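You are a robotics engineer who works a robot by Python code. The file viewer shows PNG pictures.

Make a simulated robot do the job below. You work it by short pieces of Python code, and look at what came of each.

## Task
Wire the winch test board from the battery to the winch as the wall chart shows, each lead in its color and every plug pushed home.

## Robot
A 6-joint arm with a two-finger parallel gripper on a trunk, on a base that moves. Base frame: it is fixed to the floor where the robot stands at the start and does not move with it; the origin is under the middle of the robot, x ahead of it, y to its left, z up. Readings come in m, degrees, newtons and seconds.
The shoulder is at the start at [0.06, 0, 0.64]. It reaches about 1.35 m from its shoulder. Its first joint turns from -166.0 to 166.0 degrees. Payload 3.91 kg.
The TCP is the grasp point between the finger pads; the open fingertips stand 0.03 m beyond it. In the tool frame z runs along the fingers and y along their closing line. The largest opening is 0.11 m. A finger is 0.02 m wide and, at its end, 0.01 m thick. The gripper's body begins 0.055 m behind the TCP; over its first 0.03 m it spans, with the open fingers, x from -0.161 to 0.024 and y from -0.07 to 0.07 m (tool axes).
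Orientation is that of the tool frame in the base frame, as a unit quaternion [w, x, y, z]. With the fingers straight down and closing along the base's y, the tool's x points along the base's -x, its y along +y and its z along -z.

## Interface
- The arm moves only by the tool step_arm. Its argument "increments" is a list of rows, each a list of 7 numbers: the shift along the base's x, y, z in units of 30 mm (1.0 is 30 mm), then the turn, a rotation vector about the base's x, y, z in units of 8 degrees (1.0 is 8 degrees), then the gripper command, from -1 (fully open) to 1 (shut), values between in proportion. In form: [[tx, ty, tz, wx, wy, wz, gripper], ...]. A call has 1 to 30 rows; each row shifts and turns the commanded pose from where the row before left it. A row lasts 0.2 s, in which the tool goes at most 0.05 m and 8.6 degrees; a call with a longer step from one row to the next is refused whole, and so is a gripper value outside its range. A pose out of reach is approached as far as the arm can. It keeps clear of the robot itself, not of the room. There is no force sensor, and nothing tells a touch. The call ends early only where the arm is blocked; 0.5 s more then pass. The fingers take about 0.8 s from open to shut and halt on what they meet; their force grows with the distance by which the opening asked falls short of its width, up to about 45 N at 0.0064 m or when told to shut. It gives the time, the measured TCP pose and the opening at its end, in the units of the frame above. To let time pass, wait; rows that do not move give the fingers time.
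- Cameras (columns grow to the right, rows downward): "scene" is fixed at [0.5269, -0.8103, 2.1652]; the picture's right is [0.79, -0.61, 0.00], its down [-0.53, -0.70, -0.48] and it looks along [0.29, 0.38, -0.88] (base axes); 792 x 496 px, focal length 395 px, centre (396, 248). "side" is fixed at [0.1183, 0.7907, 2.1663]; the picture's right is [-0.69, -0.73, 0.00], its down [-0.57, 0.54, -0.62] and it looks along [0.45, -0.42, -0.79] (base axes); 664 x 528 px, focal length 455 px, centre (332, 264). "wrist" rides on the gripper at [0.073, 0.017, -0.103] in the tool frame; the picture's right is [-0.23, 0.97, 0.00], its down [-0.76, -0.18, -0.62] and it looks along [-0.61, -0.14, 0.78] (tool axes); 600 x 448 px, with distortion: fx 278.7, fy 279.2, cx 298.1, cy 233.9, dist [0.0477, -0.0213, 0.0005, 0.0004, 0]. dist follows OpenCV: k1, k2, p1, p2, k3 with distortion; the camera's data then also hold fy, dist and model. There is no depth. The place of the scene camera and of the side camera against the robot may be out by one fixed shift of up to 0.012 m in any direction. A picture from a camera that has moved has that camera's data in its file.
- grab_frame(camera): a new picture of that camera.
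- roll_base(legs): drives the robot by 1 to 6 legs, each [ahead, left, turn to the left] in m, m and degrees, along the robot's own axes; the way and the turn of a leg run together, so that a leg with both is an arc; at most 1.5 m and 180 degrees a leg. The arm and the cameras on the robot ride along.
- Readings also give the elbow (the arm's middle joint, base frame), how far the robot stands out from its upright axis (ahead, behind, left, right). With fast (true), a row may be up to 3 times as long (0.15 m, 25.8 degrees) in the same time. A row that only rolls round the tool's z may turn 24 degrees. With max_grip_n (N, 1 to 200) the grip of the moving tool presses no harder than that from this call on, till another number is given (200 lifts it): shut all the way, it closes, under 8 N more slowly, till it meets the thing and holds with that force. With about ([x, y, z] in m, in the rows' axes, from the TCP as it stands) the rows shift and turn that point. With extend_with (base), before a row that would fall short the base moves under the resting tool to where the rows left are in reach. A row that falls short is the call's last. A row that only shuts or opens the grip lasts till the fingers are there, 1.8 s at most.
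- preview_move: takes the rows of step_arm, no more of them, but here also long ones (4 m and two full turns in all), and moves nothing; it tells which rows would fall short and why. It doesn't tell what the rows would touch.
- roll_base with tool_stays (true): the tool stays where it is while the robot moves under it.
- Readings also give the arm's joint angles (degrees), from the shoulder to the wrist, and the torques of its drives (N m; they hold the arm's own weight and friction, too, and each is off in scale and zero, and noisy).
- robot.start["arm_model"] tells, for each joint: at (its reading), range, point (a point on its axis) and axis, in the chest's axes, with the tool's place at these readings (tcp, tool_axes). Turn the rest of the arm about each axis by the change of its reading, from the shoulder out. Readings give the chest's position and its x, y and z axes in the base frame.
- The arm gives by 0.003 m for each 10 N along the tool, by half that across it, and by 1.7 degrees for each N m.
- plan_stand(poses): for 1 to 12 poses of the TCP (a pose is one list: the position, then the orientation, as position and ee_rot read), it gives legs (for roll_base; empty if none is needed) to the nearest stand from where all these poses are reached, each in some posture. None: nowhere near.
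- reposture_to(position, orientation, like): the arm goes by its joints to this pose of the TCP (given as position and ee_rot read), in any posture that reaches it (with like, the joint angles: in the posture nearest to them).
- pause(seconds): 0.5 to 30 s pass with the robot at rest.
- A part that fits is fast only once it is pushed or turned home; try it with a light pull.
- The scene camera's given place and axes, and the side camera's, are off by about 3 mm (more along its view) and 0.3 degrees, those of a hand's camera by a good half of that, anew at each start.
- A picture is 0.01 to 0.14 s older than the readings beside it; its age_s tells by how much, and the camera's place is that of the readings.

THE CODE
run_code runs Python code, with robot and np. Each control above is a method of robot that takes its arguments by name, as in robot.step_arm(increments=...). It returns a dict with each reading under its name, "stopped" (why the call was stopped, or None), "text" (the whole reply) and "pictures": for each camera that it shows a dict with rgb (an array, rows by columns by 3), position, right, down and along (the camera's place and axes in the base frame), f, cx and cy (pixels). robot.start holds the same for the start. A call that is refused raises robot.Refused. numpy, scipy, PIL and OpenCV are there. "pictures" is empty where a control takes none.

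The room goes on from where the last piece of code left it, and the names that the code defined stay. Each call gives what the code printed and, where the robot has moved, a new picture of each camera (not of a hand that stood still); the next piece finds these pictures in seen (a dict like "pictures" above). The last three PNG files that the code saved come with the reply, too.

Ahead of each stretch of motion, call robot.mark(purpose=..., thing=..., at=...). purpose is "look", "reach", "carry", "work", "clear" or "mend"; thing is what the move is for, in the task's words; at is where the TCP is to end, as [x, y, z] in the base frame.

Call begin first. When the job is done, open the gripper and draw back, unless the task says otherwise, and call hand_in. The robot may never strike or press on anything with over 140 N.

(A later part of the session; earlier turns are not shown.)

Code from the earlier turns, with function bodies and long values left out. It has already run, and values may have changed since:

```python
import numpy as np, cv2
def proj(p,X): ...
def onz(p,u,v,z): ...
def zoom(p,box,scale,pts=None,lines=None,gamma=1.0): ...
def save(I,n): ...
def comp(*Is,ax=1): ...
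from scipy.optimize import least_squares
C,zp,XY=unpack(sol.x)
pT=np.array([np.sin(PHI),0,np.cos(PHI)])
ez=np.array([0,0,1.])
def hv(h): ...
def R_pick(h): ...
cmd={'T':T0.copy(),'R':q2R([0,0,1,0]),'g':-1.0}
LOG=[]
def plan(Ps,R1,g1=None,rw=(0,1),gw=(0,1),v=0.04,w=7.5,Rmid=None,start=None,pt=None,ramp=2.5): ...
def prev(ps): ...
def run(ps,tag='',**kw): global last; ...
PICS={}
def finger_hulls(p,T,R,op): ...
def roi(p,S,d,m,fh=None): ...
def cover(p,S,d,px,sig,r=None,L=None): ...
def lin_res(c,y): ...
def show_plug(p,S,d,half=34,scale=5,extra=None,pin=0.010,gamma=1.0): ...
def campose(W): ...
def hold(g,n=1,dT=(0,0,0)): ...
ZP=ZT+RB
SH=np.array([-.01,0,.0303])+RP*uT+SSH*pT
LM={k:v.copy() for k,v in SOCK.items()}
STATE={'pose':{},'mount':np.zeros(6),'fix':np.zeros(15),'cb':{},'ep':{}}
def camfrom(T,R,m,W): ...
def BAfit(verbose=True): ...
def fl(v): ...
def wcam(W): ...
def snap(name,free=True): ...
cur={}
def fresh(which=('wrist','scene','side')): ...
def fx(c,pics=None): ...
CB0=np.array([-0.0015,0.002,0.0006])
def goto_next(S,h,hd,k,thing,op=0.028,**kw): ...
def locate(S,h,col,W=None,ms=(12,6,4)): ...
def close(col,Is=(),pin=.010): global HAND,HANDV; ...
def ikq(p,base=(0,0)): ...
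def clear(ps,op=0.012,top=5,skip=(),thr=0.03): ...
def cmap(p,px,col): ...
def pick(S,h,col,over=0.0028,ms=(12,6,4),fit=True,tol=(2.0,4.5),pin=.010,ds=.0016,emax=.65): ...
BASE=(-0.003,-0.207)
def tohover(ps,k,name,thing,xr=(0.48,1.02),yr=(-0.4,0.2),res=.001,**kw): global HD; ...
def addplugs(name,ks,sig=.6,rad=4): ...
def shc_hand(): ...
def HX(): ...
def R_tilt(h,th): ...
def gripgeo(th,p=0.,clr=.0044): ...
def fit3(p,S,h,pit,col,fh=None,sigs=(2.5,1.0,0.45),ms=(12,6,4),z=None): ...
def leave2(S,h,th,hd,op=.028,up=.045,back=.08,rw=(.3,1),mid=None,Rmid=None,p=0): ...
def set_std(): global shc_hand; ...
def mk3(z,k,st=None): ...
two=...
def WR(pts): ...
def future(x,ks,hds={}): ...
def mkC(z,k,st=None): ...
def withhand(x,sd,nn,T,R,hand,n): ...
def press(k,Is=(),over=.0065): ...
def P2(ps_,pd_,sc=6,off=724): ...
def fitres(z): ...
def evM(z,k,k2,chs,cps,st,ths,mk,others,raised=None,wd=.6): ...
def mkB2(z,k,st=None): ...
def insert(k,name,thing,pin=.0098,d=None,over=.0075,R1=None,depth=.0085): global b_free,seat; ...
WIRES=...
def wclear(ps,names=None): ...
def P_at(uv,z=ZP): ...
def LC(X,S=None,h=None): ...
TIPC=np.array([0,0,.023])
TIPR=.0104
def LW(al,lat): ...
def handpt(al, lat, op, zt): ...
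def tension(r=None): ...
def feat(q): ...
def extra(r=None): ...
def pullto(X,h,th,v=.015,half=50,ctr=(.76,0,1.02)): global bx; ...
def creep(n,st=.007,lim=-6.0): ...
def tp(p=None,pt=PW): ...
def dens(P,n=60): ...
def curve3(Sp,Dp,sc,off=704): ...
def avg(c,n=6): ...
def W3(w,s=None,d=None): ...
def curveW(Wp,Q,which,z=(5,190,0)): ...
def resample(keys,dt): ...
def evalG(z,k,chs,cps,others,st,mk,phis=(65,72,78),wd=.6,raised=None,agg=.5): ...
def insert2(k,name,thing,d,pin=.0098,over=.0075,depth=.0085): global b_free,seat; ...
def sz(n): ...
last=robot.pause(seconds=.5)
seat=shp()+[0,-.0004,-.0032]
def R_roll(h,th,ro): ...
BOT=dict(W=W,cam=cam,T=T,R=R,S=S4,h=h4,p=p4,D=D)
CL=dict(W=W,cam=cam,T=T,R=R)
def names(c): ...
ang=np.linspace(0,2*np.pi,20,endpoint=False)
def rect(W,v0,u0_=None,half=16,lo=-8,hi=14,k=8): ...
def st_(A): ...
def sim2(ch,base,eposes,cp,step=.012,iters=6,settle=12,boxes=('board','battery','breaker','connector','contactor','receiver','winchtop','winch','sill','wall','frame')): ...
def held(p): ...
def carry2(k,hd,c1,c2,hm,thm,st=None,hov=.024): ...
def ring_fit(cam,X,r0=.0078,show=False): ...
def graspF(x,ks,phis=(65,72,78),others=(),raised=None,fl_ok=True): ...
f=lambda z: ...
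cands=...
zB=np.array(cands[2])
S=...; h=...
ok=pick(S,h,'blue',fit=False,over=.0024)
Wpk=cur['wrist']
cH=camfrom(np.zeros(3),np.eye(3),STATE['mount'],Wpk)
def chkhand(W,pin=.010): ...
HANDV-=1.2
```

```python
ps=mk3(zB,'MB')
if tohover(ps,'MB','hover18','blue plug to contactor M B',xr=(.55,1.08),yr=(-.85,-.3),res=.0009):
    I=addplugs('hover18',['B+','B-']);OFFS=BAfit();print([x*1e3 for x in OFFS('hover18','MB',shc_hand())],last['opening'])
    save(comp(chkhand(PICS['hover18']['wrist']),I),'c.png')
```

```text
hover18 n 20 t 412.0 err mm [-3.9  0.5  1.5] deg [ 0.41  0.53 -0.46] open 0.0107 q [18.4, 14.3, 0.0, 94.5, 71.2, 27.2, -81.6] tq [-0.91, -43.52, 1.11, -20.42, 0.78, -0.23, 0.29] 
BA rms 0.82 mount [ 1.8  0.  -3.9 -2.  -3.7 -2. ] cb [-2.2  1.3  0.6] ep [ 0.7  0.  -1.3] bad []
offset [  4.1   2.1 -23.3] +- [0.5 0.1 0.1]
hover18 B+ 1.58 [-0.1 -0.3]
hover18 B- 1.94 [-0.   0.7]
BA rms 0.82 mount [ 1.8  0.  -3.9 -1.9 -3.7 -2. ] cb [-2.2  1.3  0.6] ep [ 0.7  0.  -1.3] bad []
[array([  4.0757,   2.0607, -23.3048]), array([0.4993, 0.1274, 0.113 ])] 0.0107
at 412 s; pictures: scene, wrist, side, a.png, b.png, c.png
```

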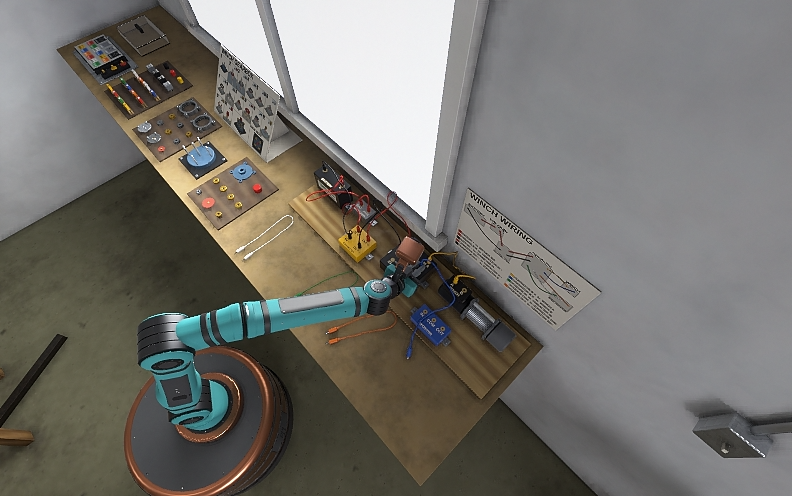

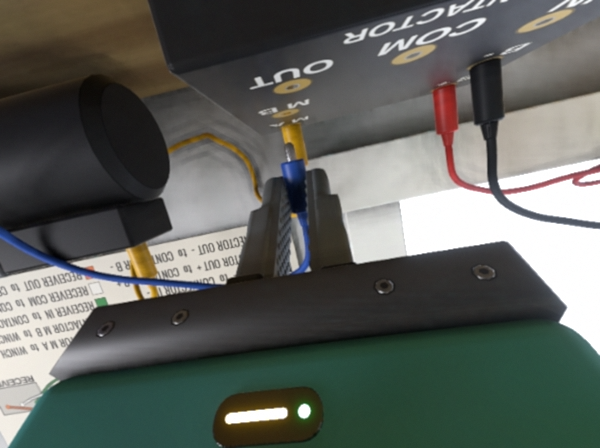

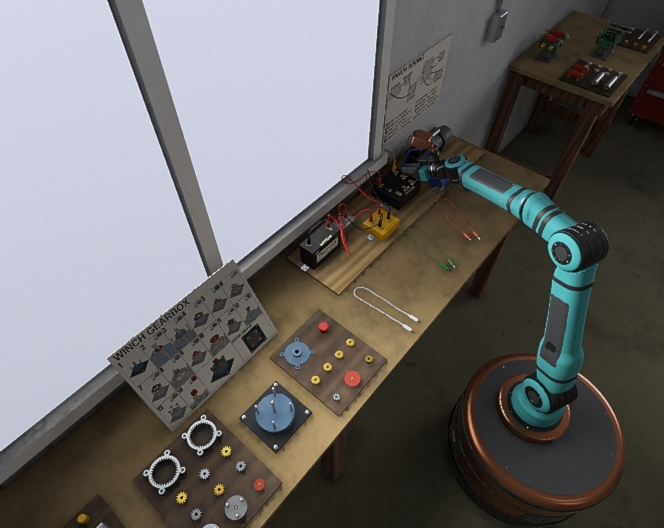

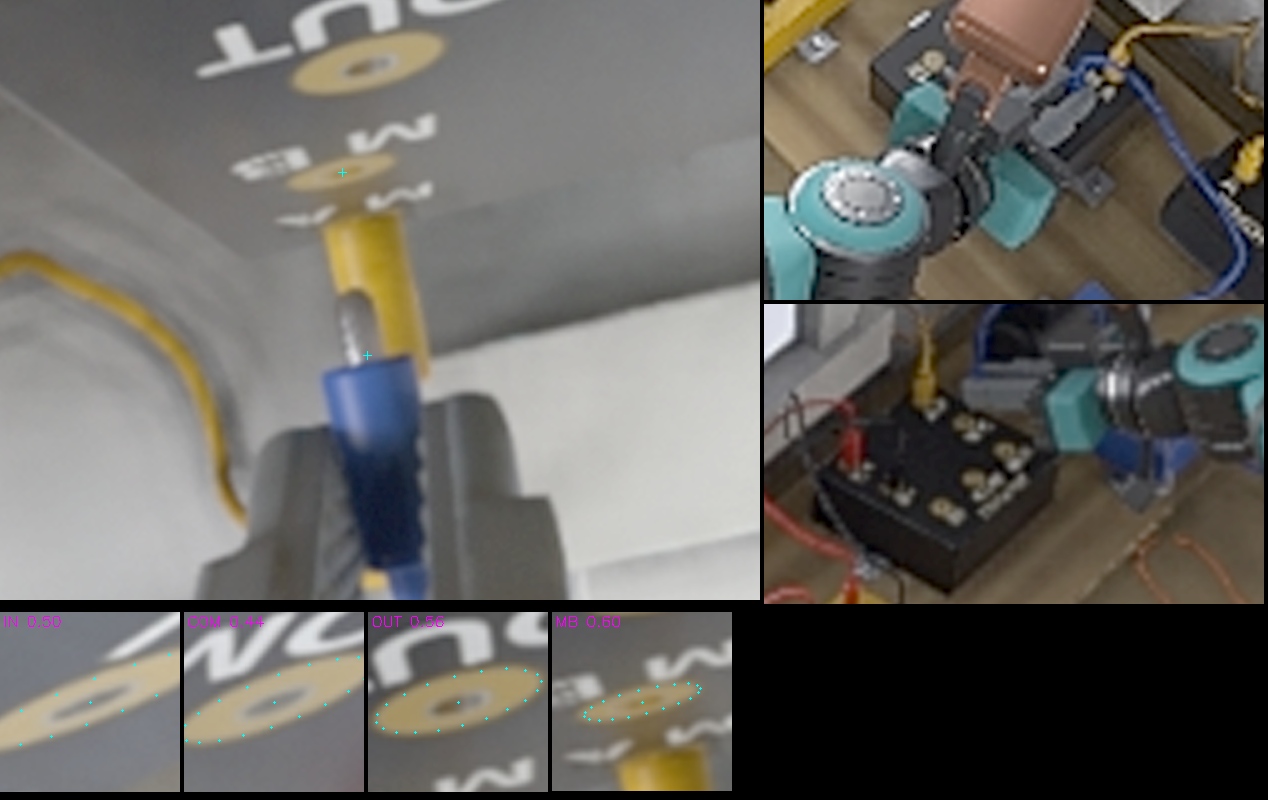

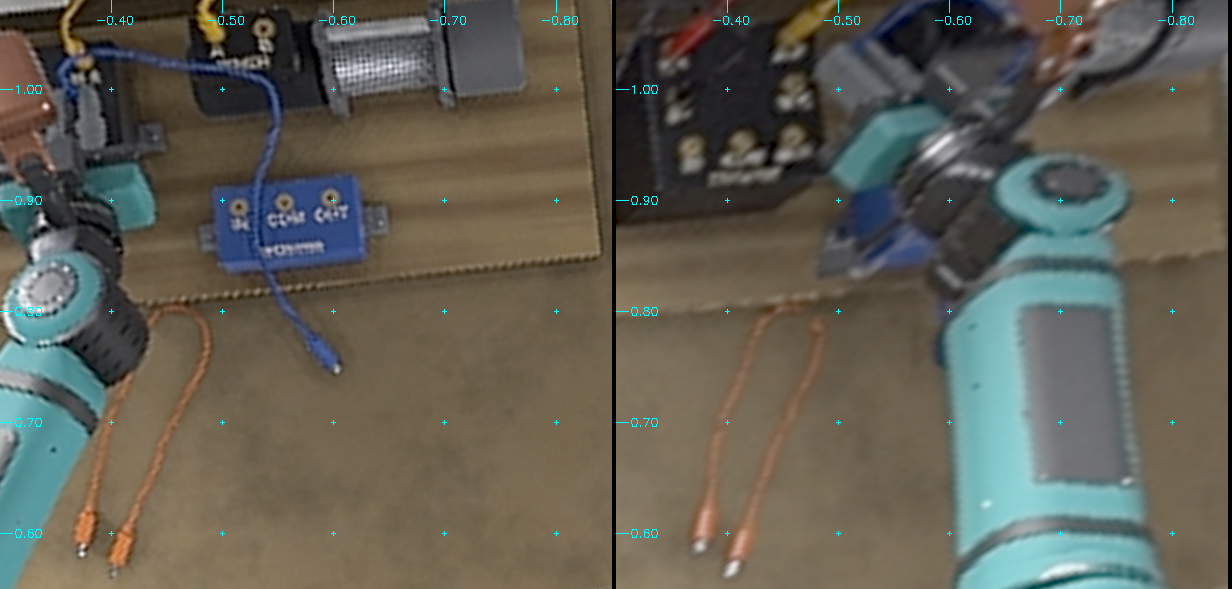

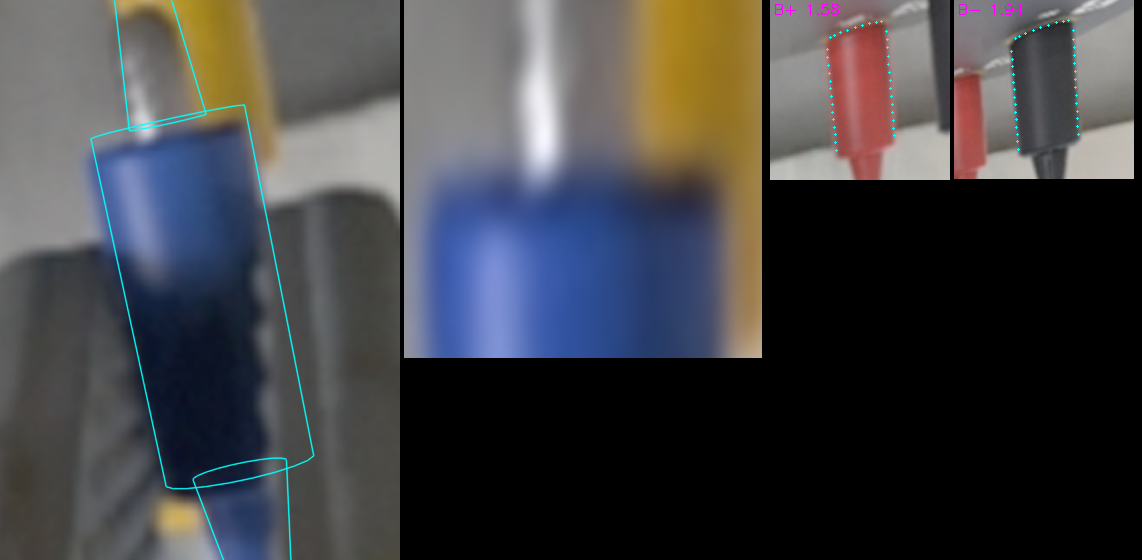

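```python
print([(L['r']['time_s'],L['r']['opening']) for L in LOG if L['tag']=='close'])
HANDV=158.5
ok=insert('MB','hover18','blue plug in contactor M B');print(ok,[extra(L['r'])[0] for L in LOG[-3:]])
fresh();bx=two(np.array([.87,-.53,.92]),half=50,sc=7,name='b.png')
```

```text
[(23.7, 0.011), (38.1, 0.011), (56.0, 0.0113), (63.6, 0.0109), (92.4, 0.0112), (139.8, 0.0112), (156.1, 0.0115), (188.8, 0.0114), (204.2, 0.0113), (224.6, 0.0115), (246.8, 0.0114), (367.1, 0.0113), (393.0, 0.0112), (407.6, 0.0108)]
d [  4.1   2.1 -24.3]
half n 6 t 413.8 err mm [-3.4  0.   5.8] deg [ 0.29  0.1  -0.43] open 0.0107 q [18.1, 15.2, 0.0, 95.5, 75.7, 26.3, -86.6] tq [0.36, -37.08, 0.9, -16.01, 0.17, -0.41, 0.47] 
lag 3.9
home n 4 t 414.6 err mm [-4.8  0.4  8.3] deg [ 0.21 -0.38 -0.23] open 0.0108 q [18.0, 15.3, 0.0, 96.2, 78.1, 26.0, -89.2] tq [-2.28, -30.48, 0.62, -10.86, -0.73, 0.66, 0.55] 
gap -0.7
pull n 4 t 415.5 err mm [-4.3  0.4 -1. ] deg [ 0.07  0.75 -0.39] open 0.0108 q [18.0, 15.2, 0.0, 95.7, 74.5, 26.1, -85.6] tq [-3.0, -47.64, 0.64, -23.96, 1.46, -0.29, 0.24] 
gap in pull -0.6
True [array([6.52, 4.26]), array([13.11,  9.38]), array([-4.07, -3.7 ])]
at 416 s; pictures: scene, wrist, side, a.png, b.png
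```

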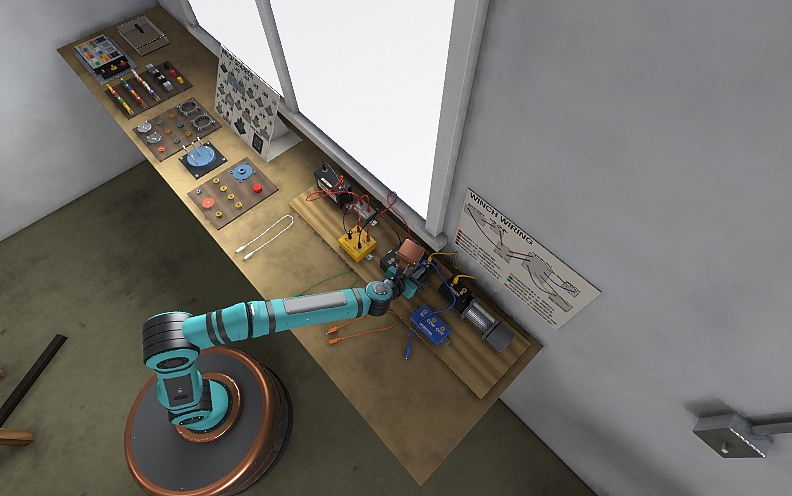

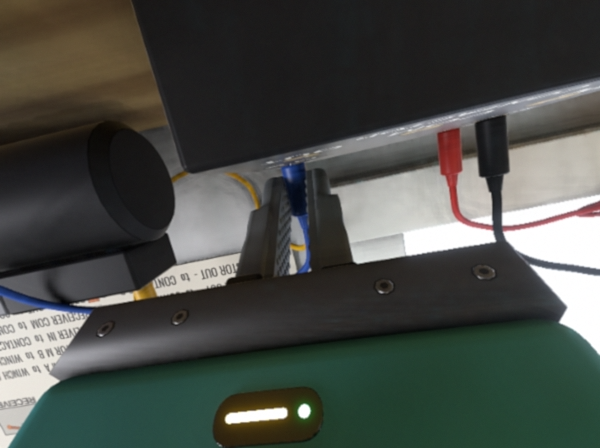

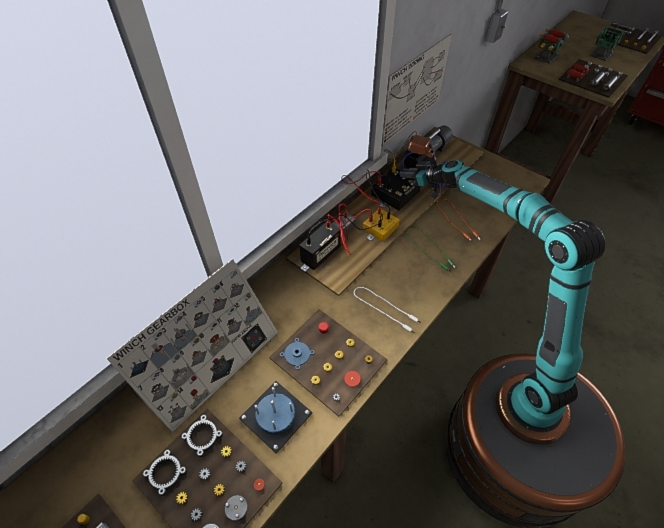

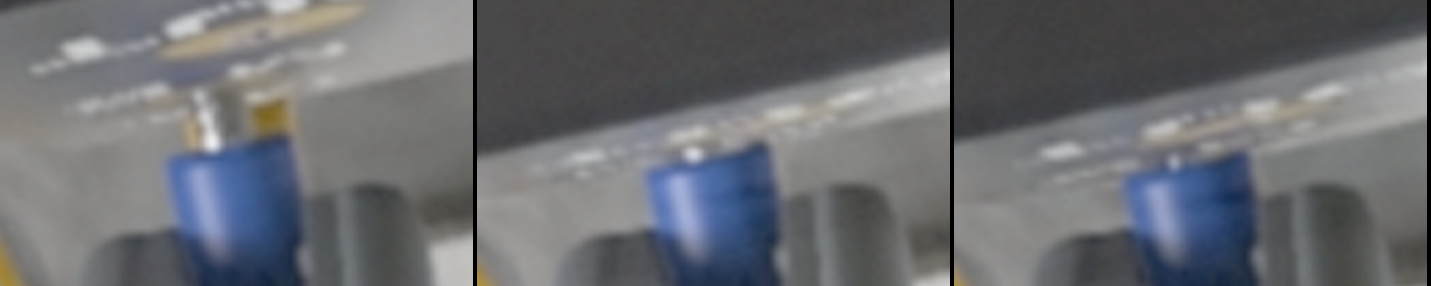

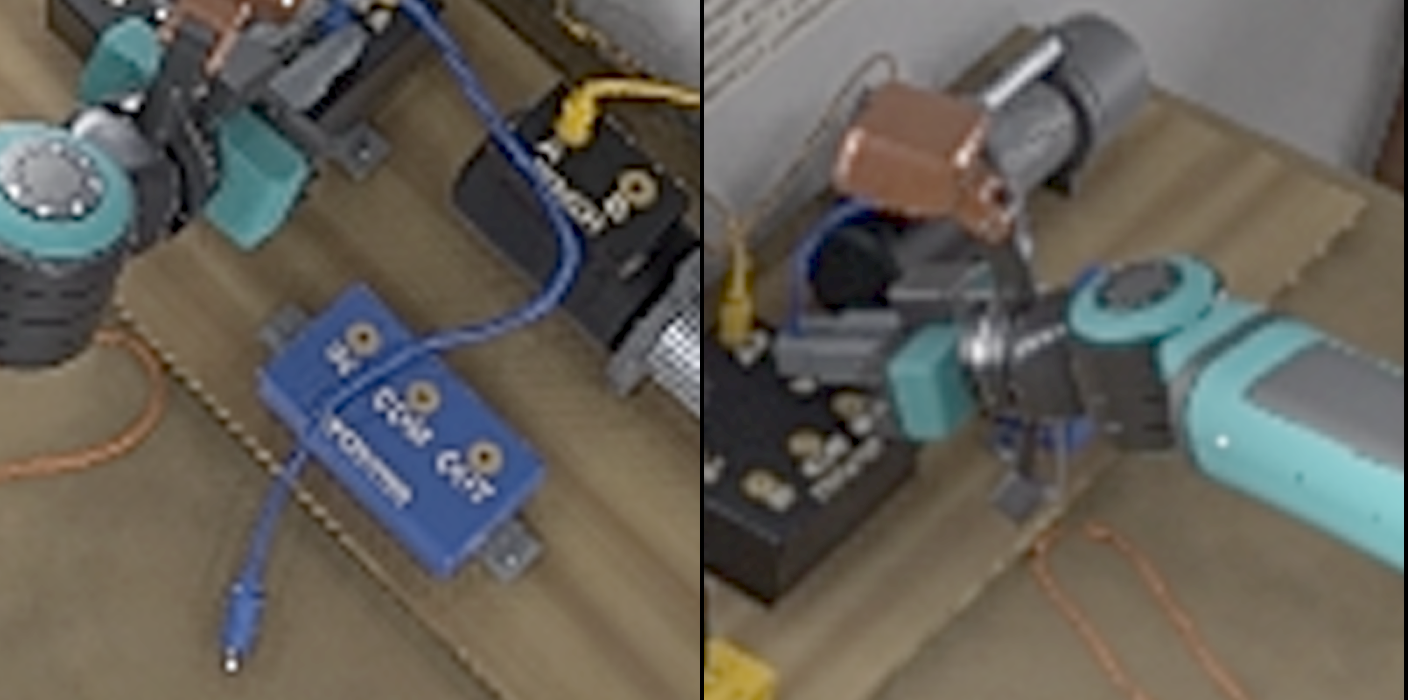

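```python
W=snap('seat18',free=False);I=addplugs('seat18',['B+','B-'],rad=5);OFFS=BAfit();cam=PICS['seat18']['cam']
print([x*1e3 for x in OFFS('seat18','MB',shc_hand())],proj(cam,LM['MB']))
def gapview(n,k):
    c=PICS[n]['cam'];u,v=proj(c,LM[k])[0];r_=LM[k]+.0075*np.c_[np.cos(ang),np.sin(ang),0*ang]
    return comp(zoom(c,(u-22,v-12,u+22,v+14),14,None,None,.6),zoom(c,(u-22,v-12,u+22,v+14),14,None,[np.r_[r_,r_[:1]]],.6))
save(comp(gapview('seat18','MB'),zoom(cam,(425,110,520,150),12,gamma=.6),ax=0),'a.png')
```

```text
seat18 B+ 1.77 [0.5 0.7]
seat18 B- 2.12 [0.5 1.3]
BA rms 0.82 mount [ 1.8  0.  -3.9 -1.9 -3.7 -2. ] cb [-2.2  1.3  0.6] ep [ 0.7  0.  -1.3] bad []
[array([-0.5146, -0.2464,  1.1445]), array([0.5716, 0.2921, 0.189 ])] [[292.2103 162.7371]]
at 416 s; pictures: a.png
```

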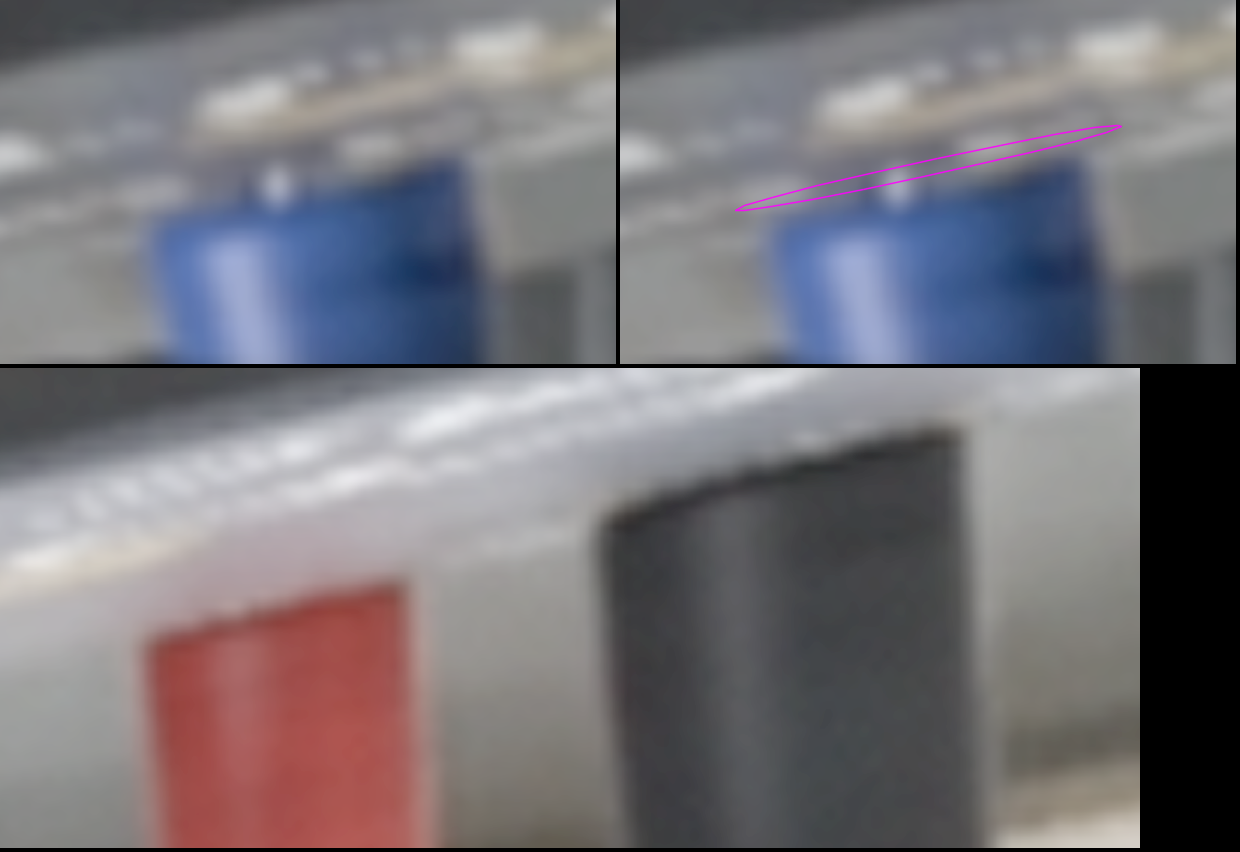

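```python
HANDV=163.0;seat=seat-[0,0,.002]
robot.mark(purpose='work',thing='push home blue plug in contactor M B',at=fl(seat-cmd['R']@SH))
ok=press('MB',[],.009);print(ok,[extra(L['r'])[0] for L in LOG[-2:]])
W=snap('seat18b',free=False);I=addplugs('seat18b',['B+','B-'],rad=5);OFFS=BAfit()
save(gapview('seat18b','MB'),'b.png')
```

```text
home n 5 t 416.7 err mm [-5.7  0.7 10.3] deg [ 0.35 -0.98 -0.59] open 0.0108 q [18.2, 15.3, 0.0, 96.6, 80.3, 26.1, -91.3] tq [-1.92, -22.89, 1.04, -5.39, -1.27, -0.48, 0.3] 
gap -0.1
pull n 4 t 417.8 err mm [-4.6  1.2 -2.1] deg [ 0.23  0.77 -0.43] open 0.0108 q [18.1, 15.3, 0.0, 95.9, 74.8, 26.2, -85.9] tq [-2.21, -47.76, 0.82, -24.47, 1.39, -0.19, 0.31] 
gap in pull -1.5
True [array([20.65, 14.84]), array([-4.14, -4.23])]
seat18b B+ 1.75 [ 0.1 -0.9]
seat18b B- 2.15 [-0.1 -1. ]
BA rms 0.82 mount [ 1.8  0.  -3.9 -1.9 -3.8 -2. ] cb [-2.2  1.3  0.6] ep [ 0.7  0.  -1.3] bad []
at 418 s; pictures: scene, wrist, side, a.png, b.png
```

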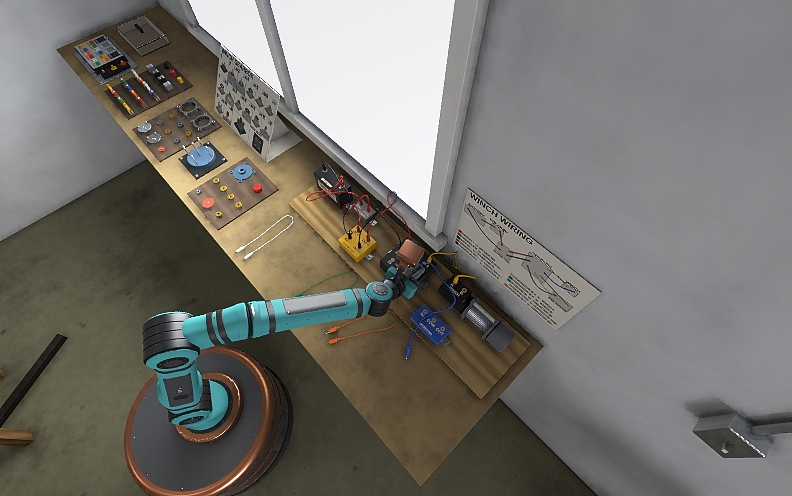

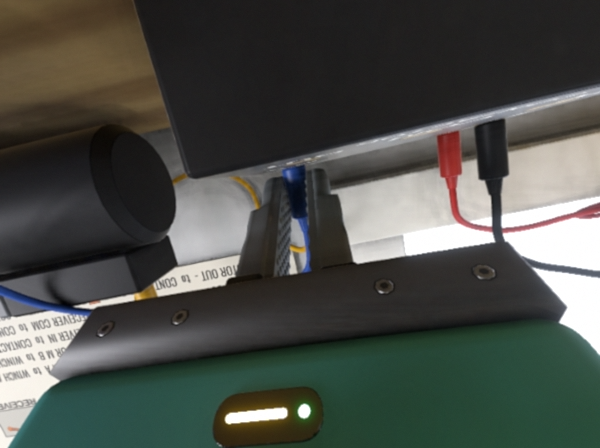

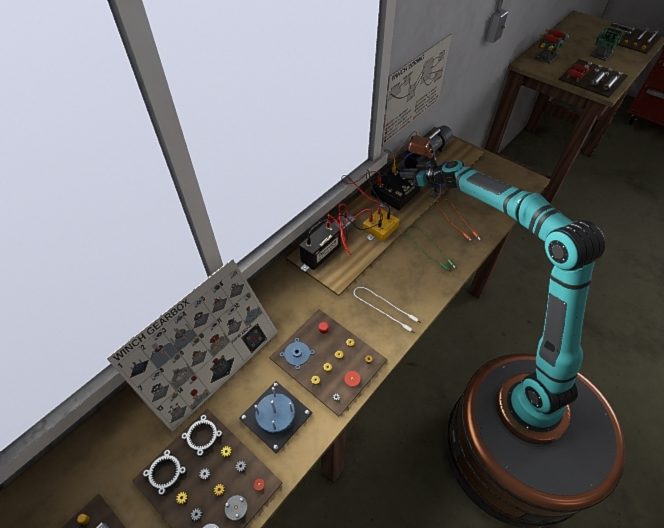

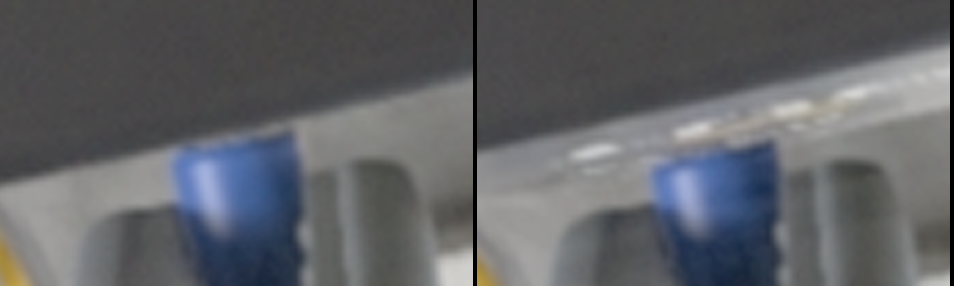

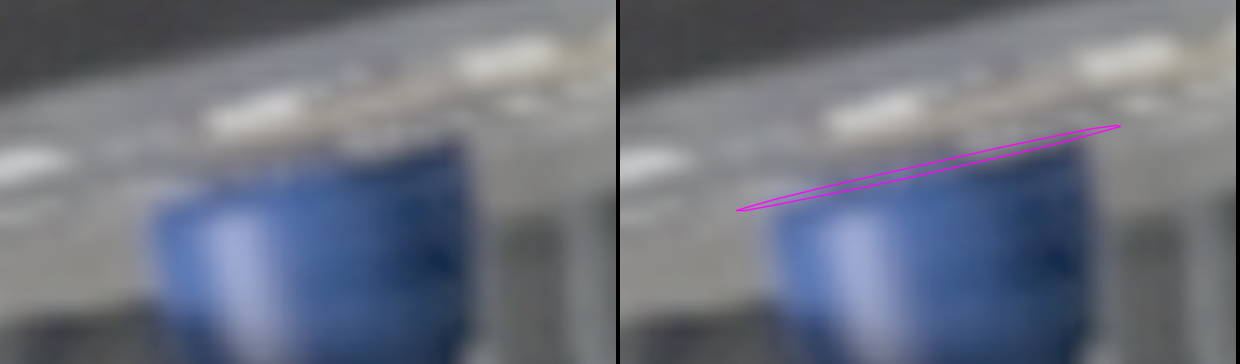

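```python
fresh();pS=fx('S');bx=two(np.array([.87,-.53,.92]),half=50,sc=7,name='b.png')
def onS(p,z,s=7): return onz(C['S'],p[0]/s+bx[0][0],p[1]/s+bx[0][1],z)
Sx=onS((234,650),ZP);Rx=onS((245,590),ZP+.004);print(Sx,Rx,np.degrees(np.arctan2(*(Rx-Sx)[1::-1])))
BW=np.array([LM['MB']+[0,0,.036],[.963,-.403,1.0],onS((410,15),1.02),onS((480,100),1.02),onS((550,200),1.0),onS((572,260),.98),onS((545,310),.96),onS((440,345),.935),onS((330,405),.915),onS((280,490),.888),onS((255,570),.873)])
print(BW.round(3),np.linalg.norm(np.diff(BW,axis=0),axis=1).sum());WIRES['b']=dens(BW,80);WIRES.pop('y',0)
bx=two(np.array([.87,-.53,.92]),half=50,sc=7,name='b.png',lines=[BW])
h=np.degrees(np.arctan2(*(Rx-Sx)[1::-1]))
for th in(-14,-10,-7,-4):
    R=R_tilt(h,th);p={'T':Sx-R@gripgeo(th,9)[0],'R':R,'g':0};print(th,clear([p],.026,4),wclear([p]),ikq(p,BASE))
p0,ps,fin=leave2(Sx,h,-8,10,op=.026,rw=(.25,1),up=.042,p=9,back=.075)
print(len(ps),clear(ps[1:],.026),wclear(ps),prev(p0+ps+fin))
```

```text
[ 0.7494 -0.5962  0.866 ] [ 0.77   -0.5781  0.87  ] 41.33946418865336
[[ 0.959 -0.401  0.964]
 [ 0.963 -0.403  1.   ]
 [ 0.967 -0.443  1.02 ]
 [ 0.965 -0.495  1.02 ]
 [ 0.965 -0.547  1.   ]
 [ 0.961 -0.57   0.98 ]
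 [ 0.943 -0.577  0.96 ]
 [ 0.901 -0.555  0.935]
 [ 0.847 -0.542  0.915]
 [ 0.809 -0.554  0.888]
 [ 0.779 -0.574  0.873]] 0.4468400752820252
-14 [(('fingers', 'table'), -1, 0), (('housing', 'receiver'), 6, 0), (('housing', 'contactor'), 13, 0), (('housing', 'winch'), 28, 0)] {'b': (14, 0)} (28, 88, np.float64(0.935))
-10 [(('fingers', 'table'), -1, 0), (('housing', 'receiver'), 16, 0), (('housing', 'contactor'), 19, 0)] {'b': (15, 0)} (27, 86, np.float64(0.931))
-7 [(('fingers', 'table'), 0, 0), (('housing', 'receiver'), 23, 0), (('housing', 'contactor'), 25, 0)] {'b': (19, 0)} (26, 85, np.float64(0.927))
-4 [(('fingers', 'table'), 0, 0)] {'b': (23, 0)} (26, 83, np.float64(0.924))
16 [(('fingers', 'contactor'), 12, 0), (('fingers', 'plug MB'), 13, 0)] {} every row is in reach
at 418 s; pictures: scene, wrist, side, b.png
```

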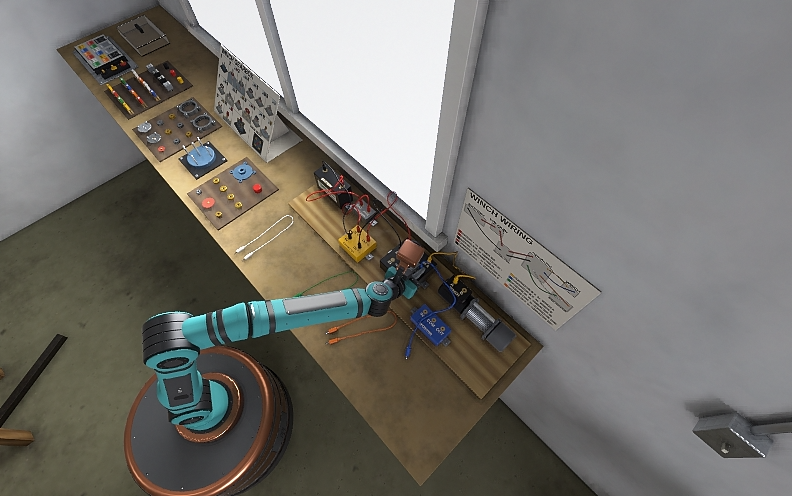

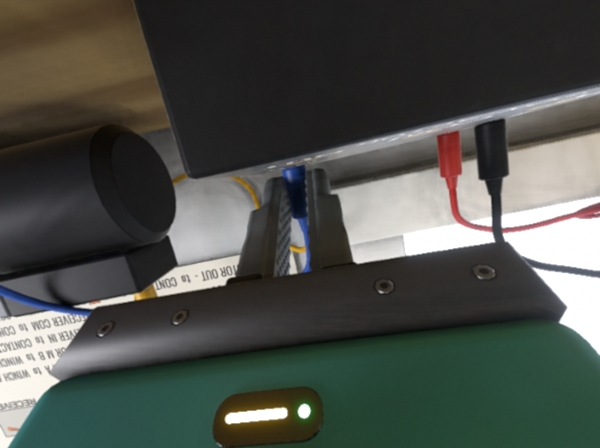

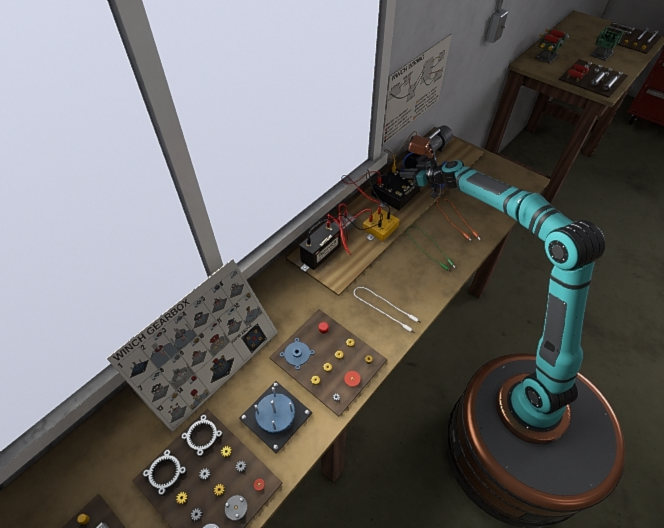

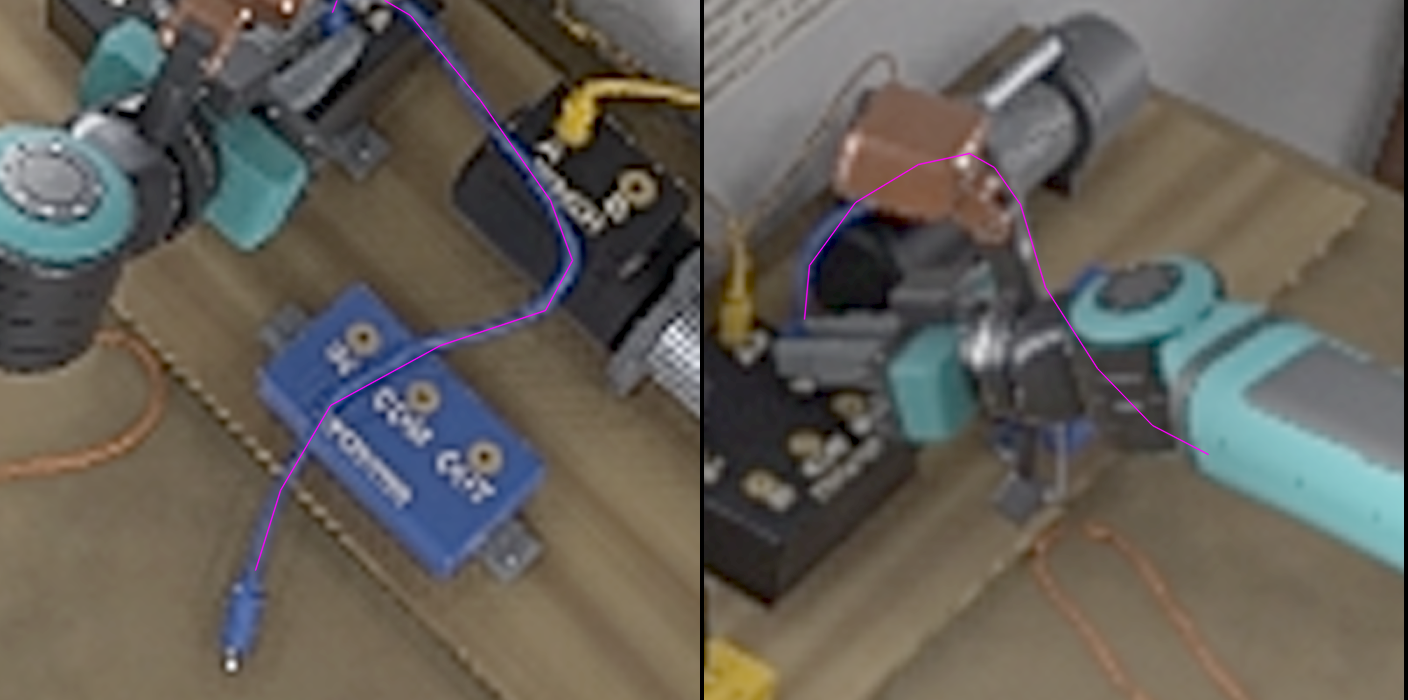

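```python
th=-11;p0,ps,fin=leave2(Sx,h,th,10,op=.026,rw=(.25,1),up=.042,p=9,back=.075)
robot.mark(purpose='clear',thing='plug in contactor M B',at=fl(ps[2]['T']));run(p0,'open')
robot.mark(purpose='reach',thing='other plug of the blue lead',at=fl(fin[0]['T']));run(ps,'pre');fresh()
W=cur['wrist'];cam,T,R=wcam(W);fh=finger_hulls(W,*campose(W),last['opening']);PRE=dict(W=W,cam=cam,T=T,R=R)
S3,h3,p3,e,D=fit3(cam,Sx,h,8,'blue',fh,z=ZP);print(S3,h3,p3,e)
save(comp(zoom(cam,(*(proj(cam,S3+D*.012)[0]-44),*(proj(cam,S3+D*.012)[0]+44)),7,gamma=.8),show_plug(cam,S3,D,44,7,gamma=.8)),'a.png')
cur['side']=avg('side',4);bx=two(S3+D*.03,half=20,sc=17.5,name='b.png',lines=[np.array([S3-D*.01,S3+D*.036])])
```

```text
open n 1 t 418.4 err mm [-3.8  0.9 -0. ] deg [ 0.3   0.36 -0.27] open 0.0258 q [18.0, 15.3, 0.0, 95.9, 76.4, 26.2, -87.3] tq [-0.16, -43.42, 1.07, -20.61, 0.67, -0.15, 0.42] 
pre n 16 t 422.1 err mm [-4.5  3.1 -0.4] deg [-0.1   0.11 -0.39] open 0.0258 q [25.2, 21.4, 0.0, 77.3, -10.2, 85.6, -65.4] tq [-0.98, -49.66, 1.3, -18.99, 0.14, -0.17, 0.34] 
[ 0.7485 -0.5957  0.866 ] 35.56985966769395 5.940457852710294 0.31454272187174953
at 422 s; pictures: scene, wrist, side, a.png, b.png
```

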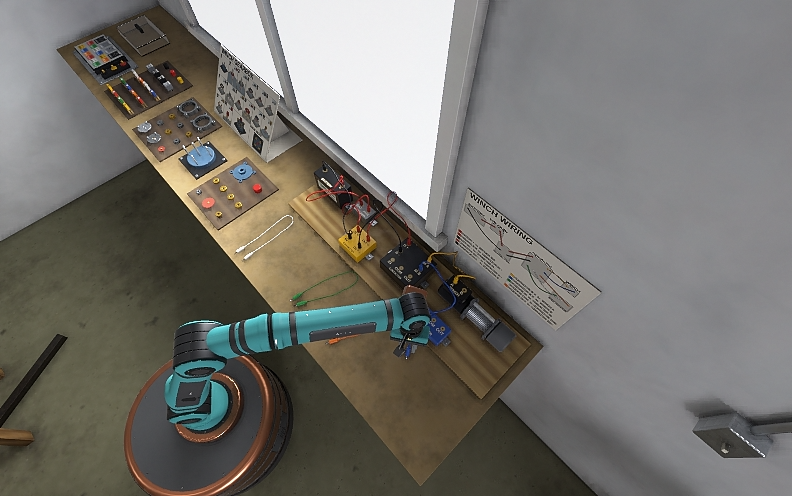

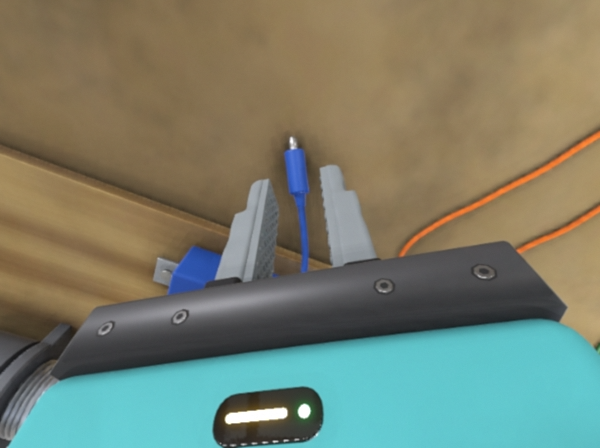

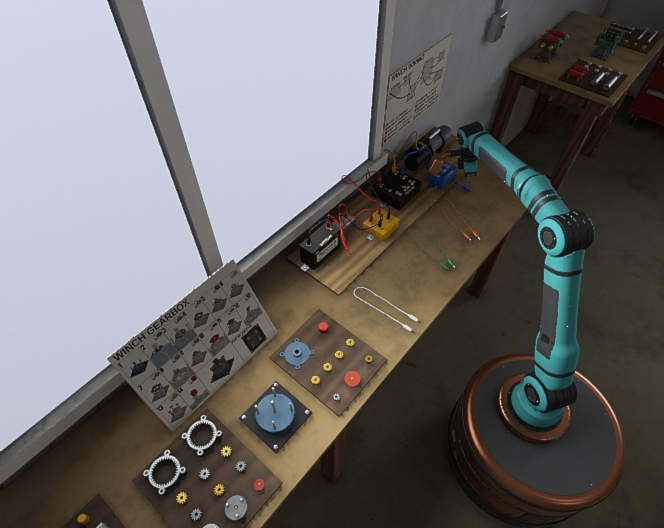

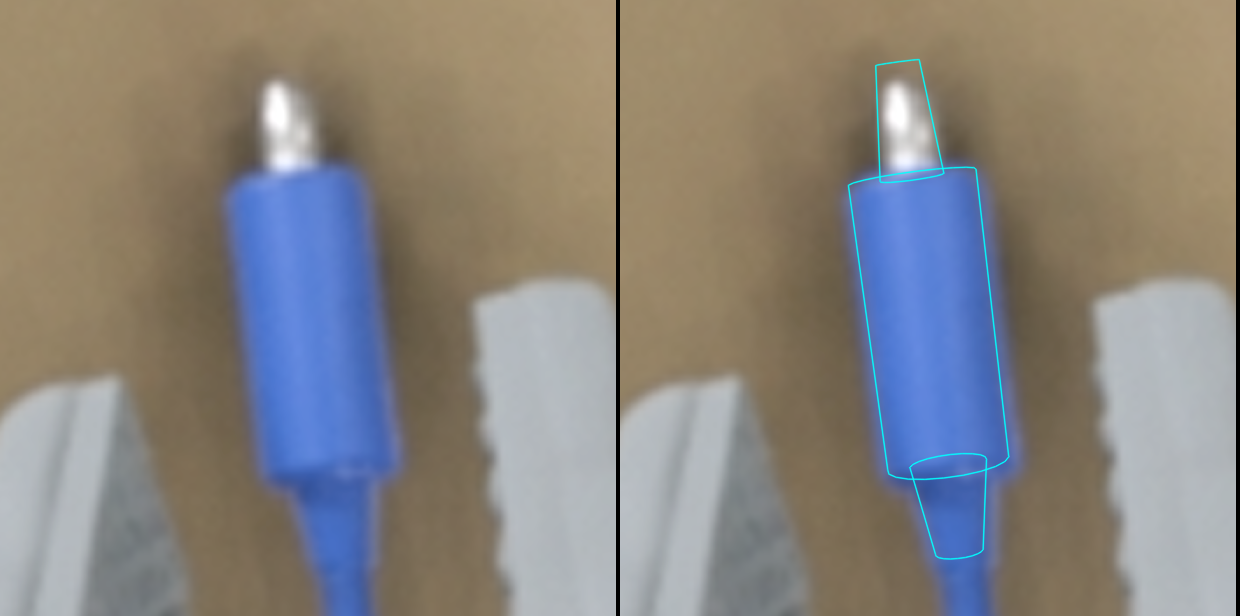

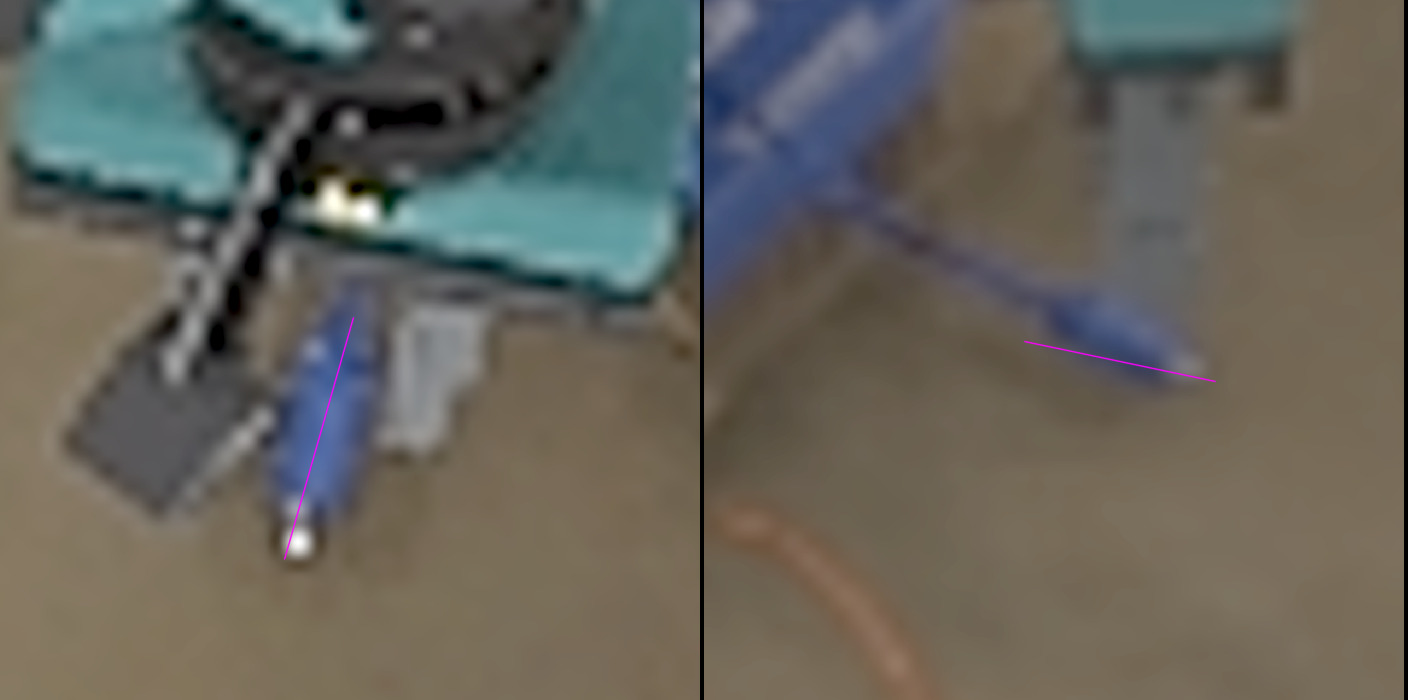

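```python
S3,h3,p3,e,D=fit3(cam,S3,h3,25,'blue',fh,z=ZP,sigs=(1.0,.45),ms=(6,4));print(S3,h3,p3,e)
for p_ in(18,22,26,30):
    d=np.cos(np.radians(p_))*hv(h3)+np.sin(np.radians(p_))*ez;uv=proj(C['D'],[S3,S3+d*.027]);q=uv[0]-uv[1];print(p_,np.degrees(np.arctan2(q[1],q[0])).round(1))
save(show_plug(cam,S3,D,44,7,gamma=.8),'a.png');bx=two(S3+D*.03,half=20,sc=17.5,name='b.png',lines=[np.array([S3-D*.01,S3+D*.036])])
print(gripgeo(2,24))
```

```text
[ 0.7496 -0.595   0.866 ] 38.97275138971386 34.65390929387451 0.2555522652594561
18 19.6
22 23.2
26 26.9
30 30.7
(array([0.0173, 0.    , 0.0239]), array([0.9272, 0.    , 0.3746]), array([ 0.3746,  0.    , -0.9272]))
at 422 s; pictures: a.png, b.png
```

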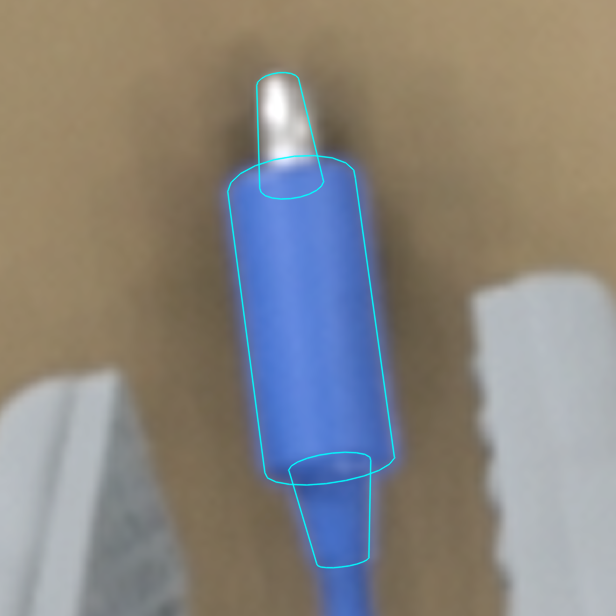

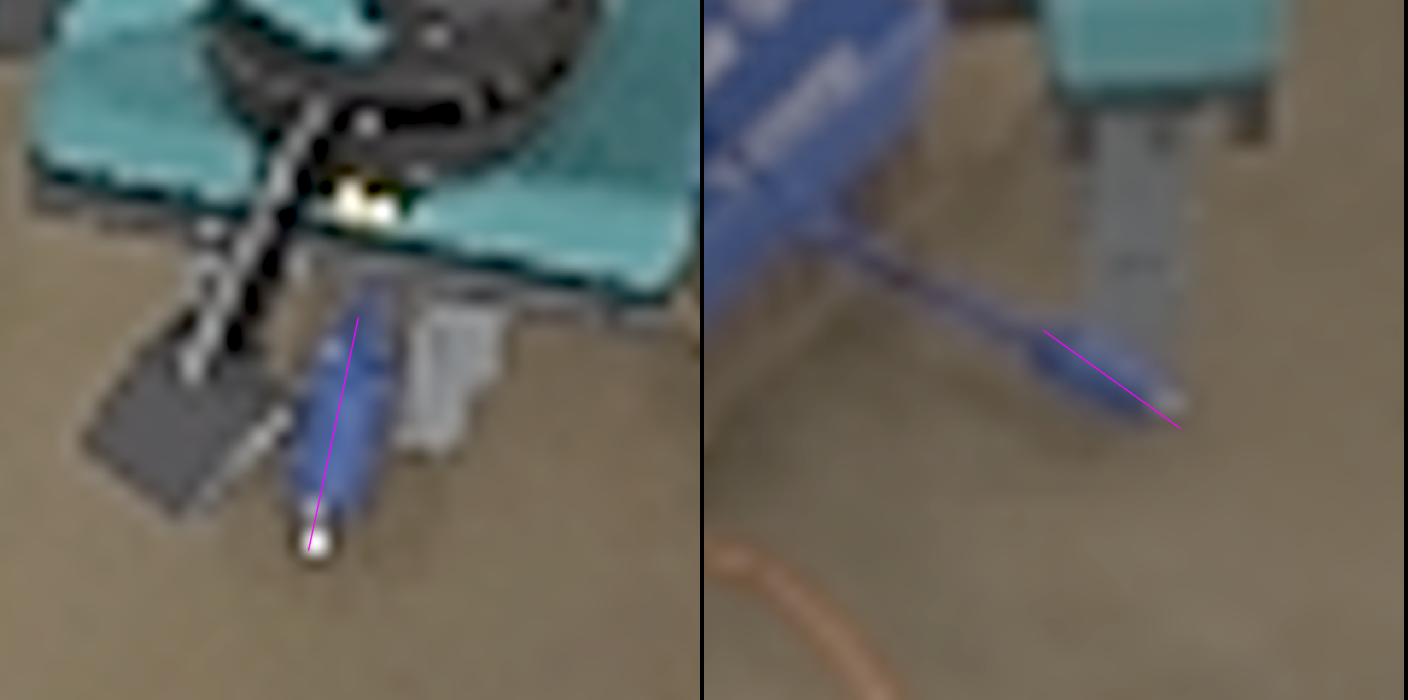

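```python
def fitp(p,S,h,pit,col,fh,z=ZP,sigs=(1.5,.6),ms=(8,4)):
    x=np.array([S[0]*1e3,S[1]*1e3,h],float);D=lambda x:np.cos(np.radians(pit))*hv(x[2])+np.sin(np.radians(pit))*ez;P=lambda x:np.array([x[0]/1e3,x[1]/1e3,z])
    for sig,m in zip(sigs,ms):
        px=roi(p,P(x),D(x),m,fh);y=cmap(p,px,col);so=least_squares(lambda x:lin_res(cover(p,P(x),D(x),px,sig),y),x,loss='soft_l1',f_scale=.5,x_scale=[1,1,3]);x=so.x
    return P(x),x[2],float(np.sqrt(np.mean(so.fun**2))),D(x)
def down3(S,h,th,pit,col,sh,pin=.010,hp=None):
    global BOT
    cam,T,R=wcam(cur['wrist']);Rg=R_tilt(h,th);cb=(T+R@sh)-(cmd['T']+cmd['R']@sh);cb[2]=(cb[2]+CB0[2])/2
    goal=S-cb;ps=plan([goal+[0,0,.025],goal+[0,0,.012],goal],Rg,v=.016,rw=(0,.55),ramp=2,pt=sh);print(clear([dict(ps[-1],T=ps[-1]['T']+cb)],last['opening'],3))
    r=run(ps,'down');fresh(['wrist']);W=cur['wrist'];cam,T,R=wcam(W);fh=finger_hulls(W,*campose(W),last['opening'])
    S2,h2,e,D=fitp(cam,S,h if hp is None else hp,pit,col,fh,z=S[2]);xt=(S2-T)@R*1e3
    print('tool',xt.round(1),'dh',round(h2-h,1),'e',round(e,2),'tip z',((T+R@TIPC)[2]-TIPR).round(4),extra())
    BOT=dict(W=W,cam=cam,T=T,R=R,S=S2,h=h2,D=D,xt=xt,e=e,I=show_plug(cam,S2,D,44,6,[T+R@sh],pin=pin,gamma=.7));save(BOT['I'],'a.png');return BOT
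def close2():
    global CL,cH
    run(hold(1.0),'close');fresh();W=cur['wrist'];cam,T,R=wcam(W);CL=dict(W=W,cam=cam,T=T,R=R);cH=camfrom(np.zeros(3),np.eye(3),STATE['mount'],W)
    v=proj(cH,BOT['xt']*[1e-3,0,1e-3])[0,1];print('v',v,extra())
    save(comp(BOT['I'],zoom(cH,(265,135,325,225),6,gamma=.7),st_(rect(W,v,half=14,lo=-5,hi=9))),'a.png')
S3,h3,e,D=fitp(cam,S3,h3,23,'blue',fh);print(S3,h3,e)
shg=np.array([.0145,0,.0305]);robot.mark(purpose='reach',thing='other plug of the blue lead',at=fl(S3-R_tilt(h3,-2)@shg))
b=down3(S3,h3,-2,23,'blue',shg)
if abs(b['xt'][0]-14.5)<2.2 and abs(b['xt'][1])<4.5 and b['e']<.6: close2()
```

```text
[ 0.7489 -0.5954  0.866 ] 37.42447333337232 0.2341371640883138
[(('fingers', 'table'), 5, 0)]
down n 5 t 423.5 err mm [-4.4  2.8  0.7] deg [-0.14  0.25 -0.45] open 0.0258 q [27.7, 20.9, 0.0, 81.5, -2.0, 78.4, -64.6] tq [-0.44, -48.95, 0.93, -19.11, 0.25, -0.23, 0.35] 
tool [14.5  0.3 31.4] dh -0.4 e 0.33 tip z 0.8634 (array([-0.14,  0.5 ]), -0.44)
close n 1 t 424.0 err mm [-4.6  2.6  1. ] deg [-0.21 -0.26 -0.44] open 0.0117 q [27.7, 20.7, 0.0, 81.7, -2.0, 78.0, -64.5] tq [-0.8, -48.28, 0.92, -19.78, 0.23, -0.26, 0.3] 
v 162.525630936303 (array([ 0.34, -0.16]), -0.8)
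at 424 s; pictures: scene, wrist, side, a.png
```

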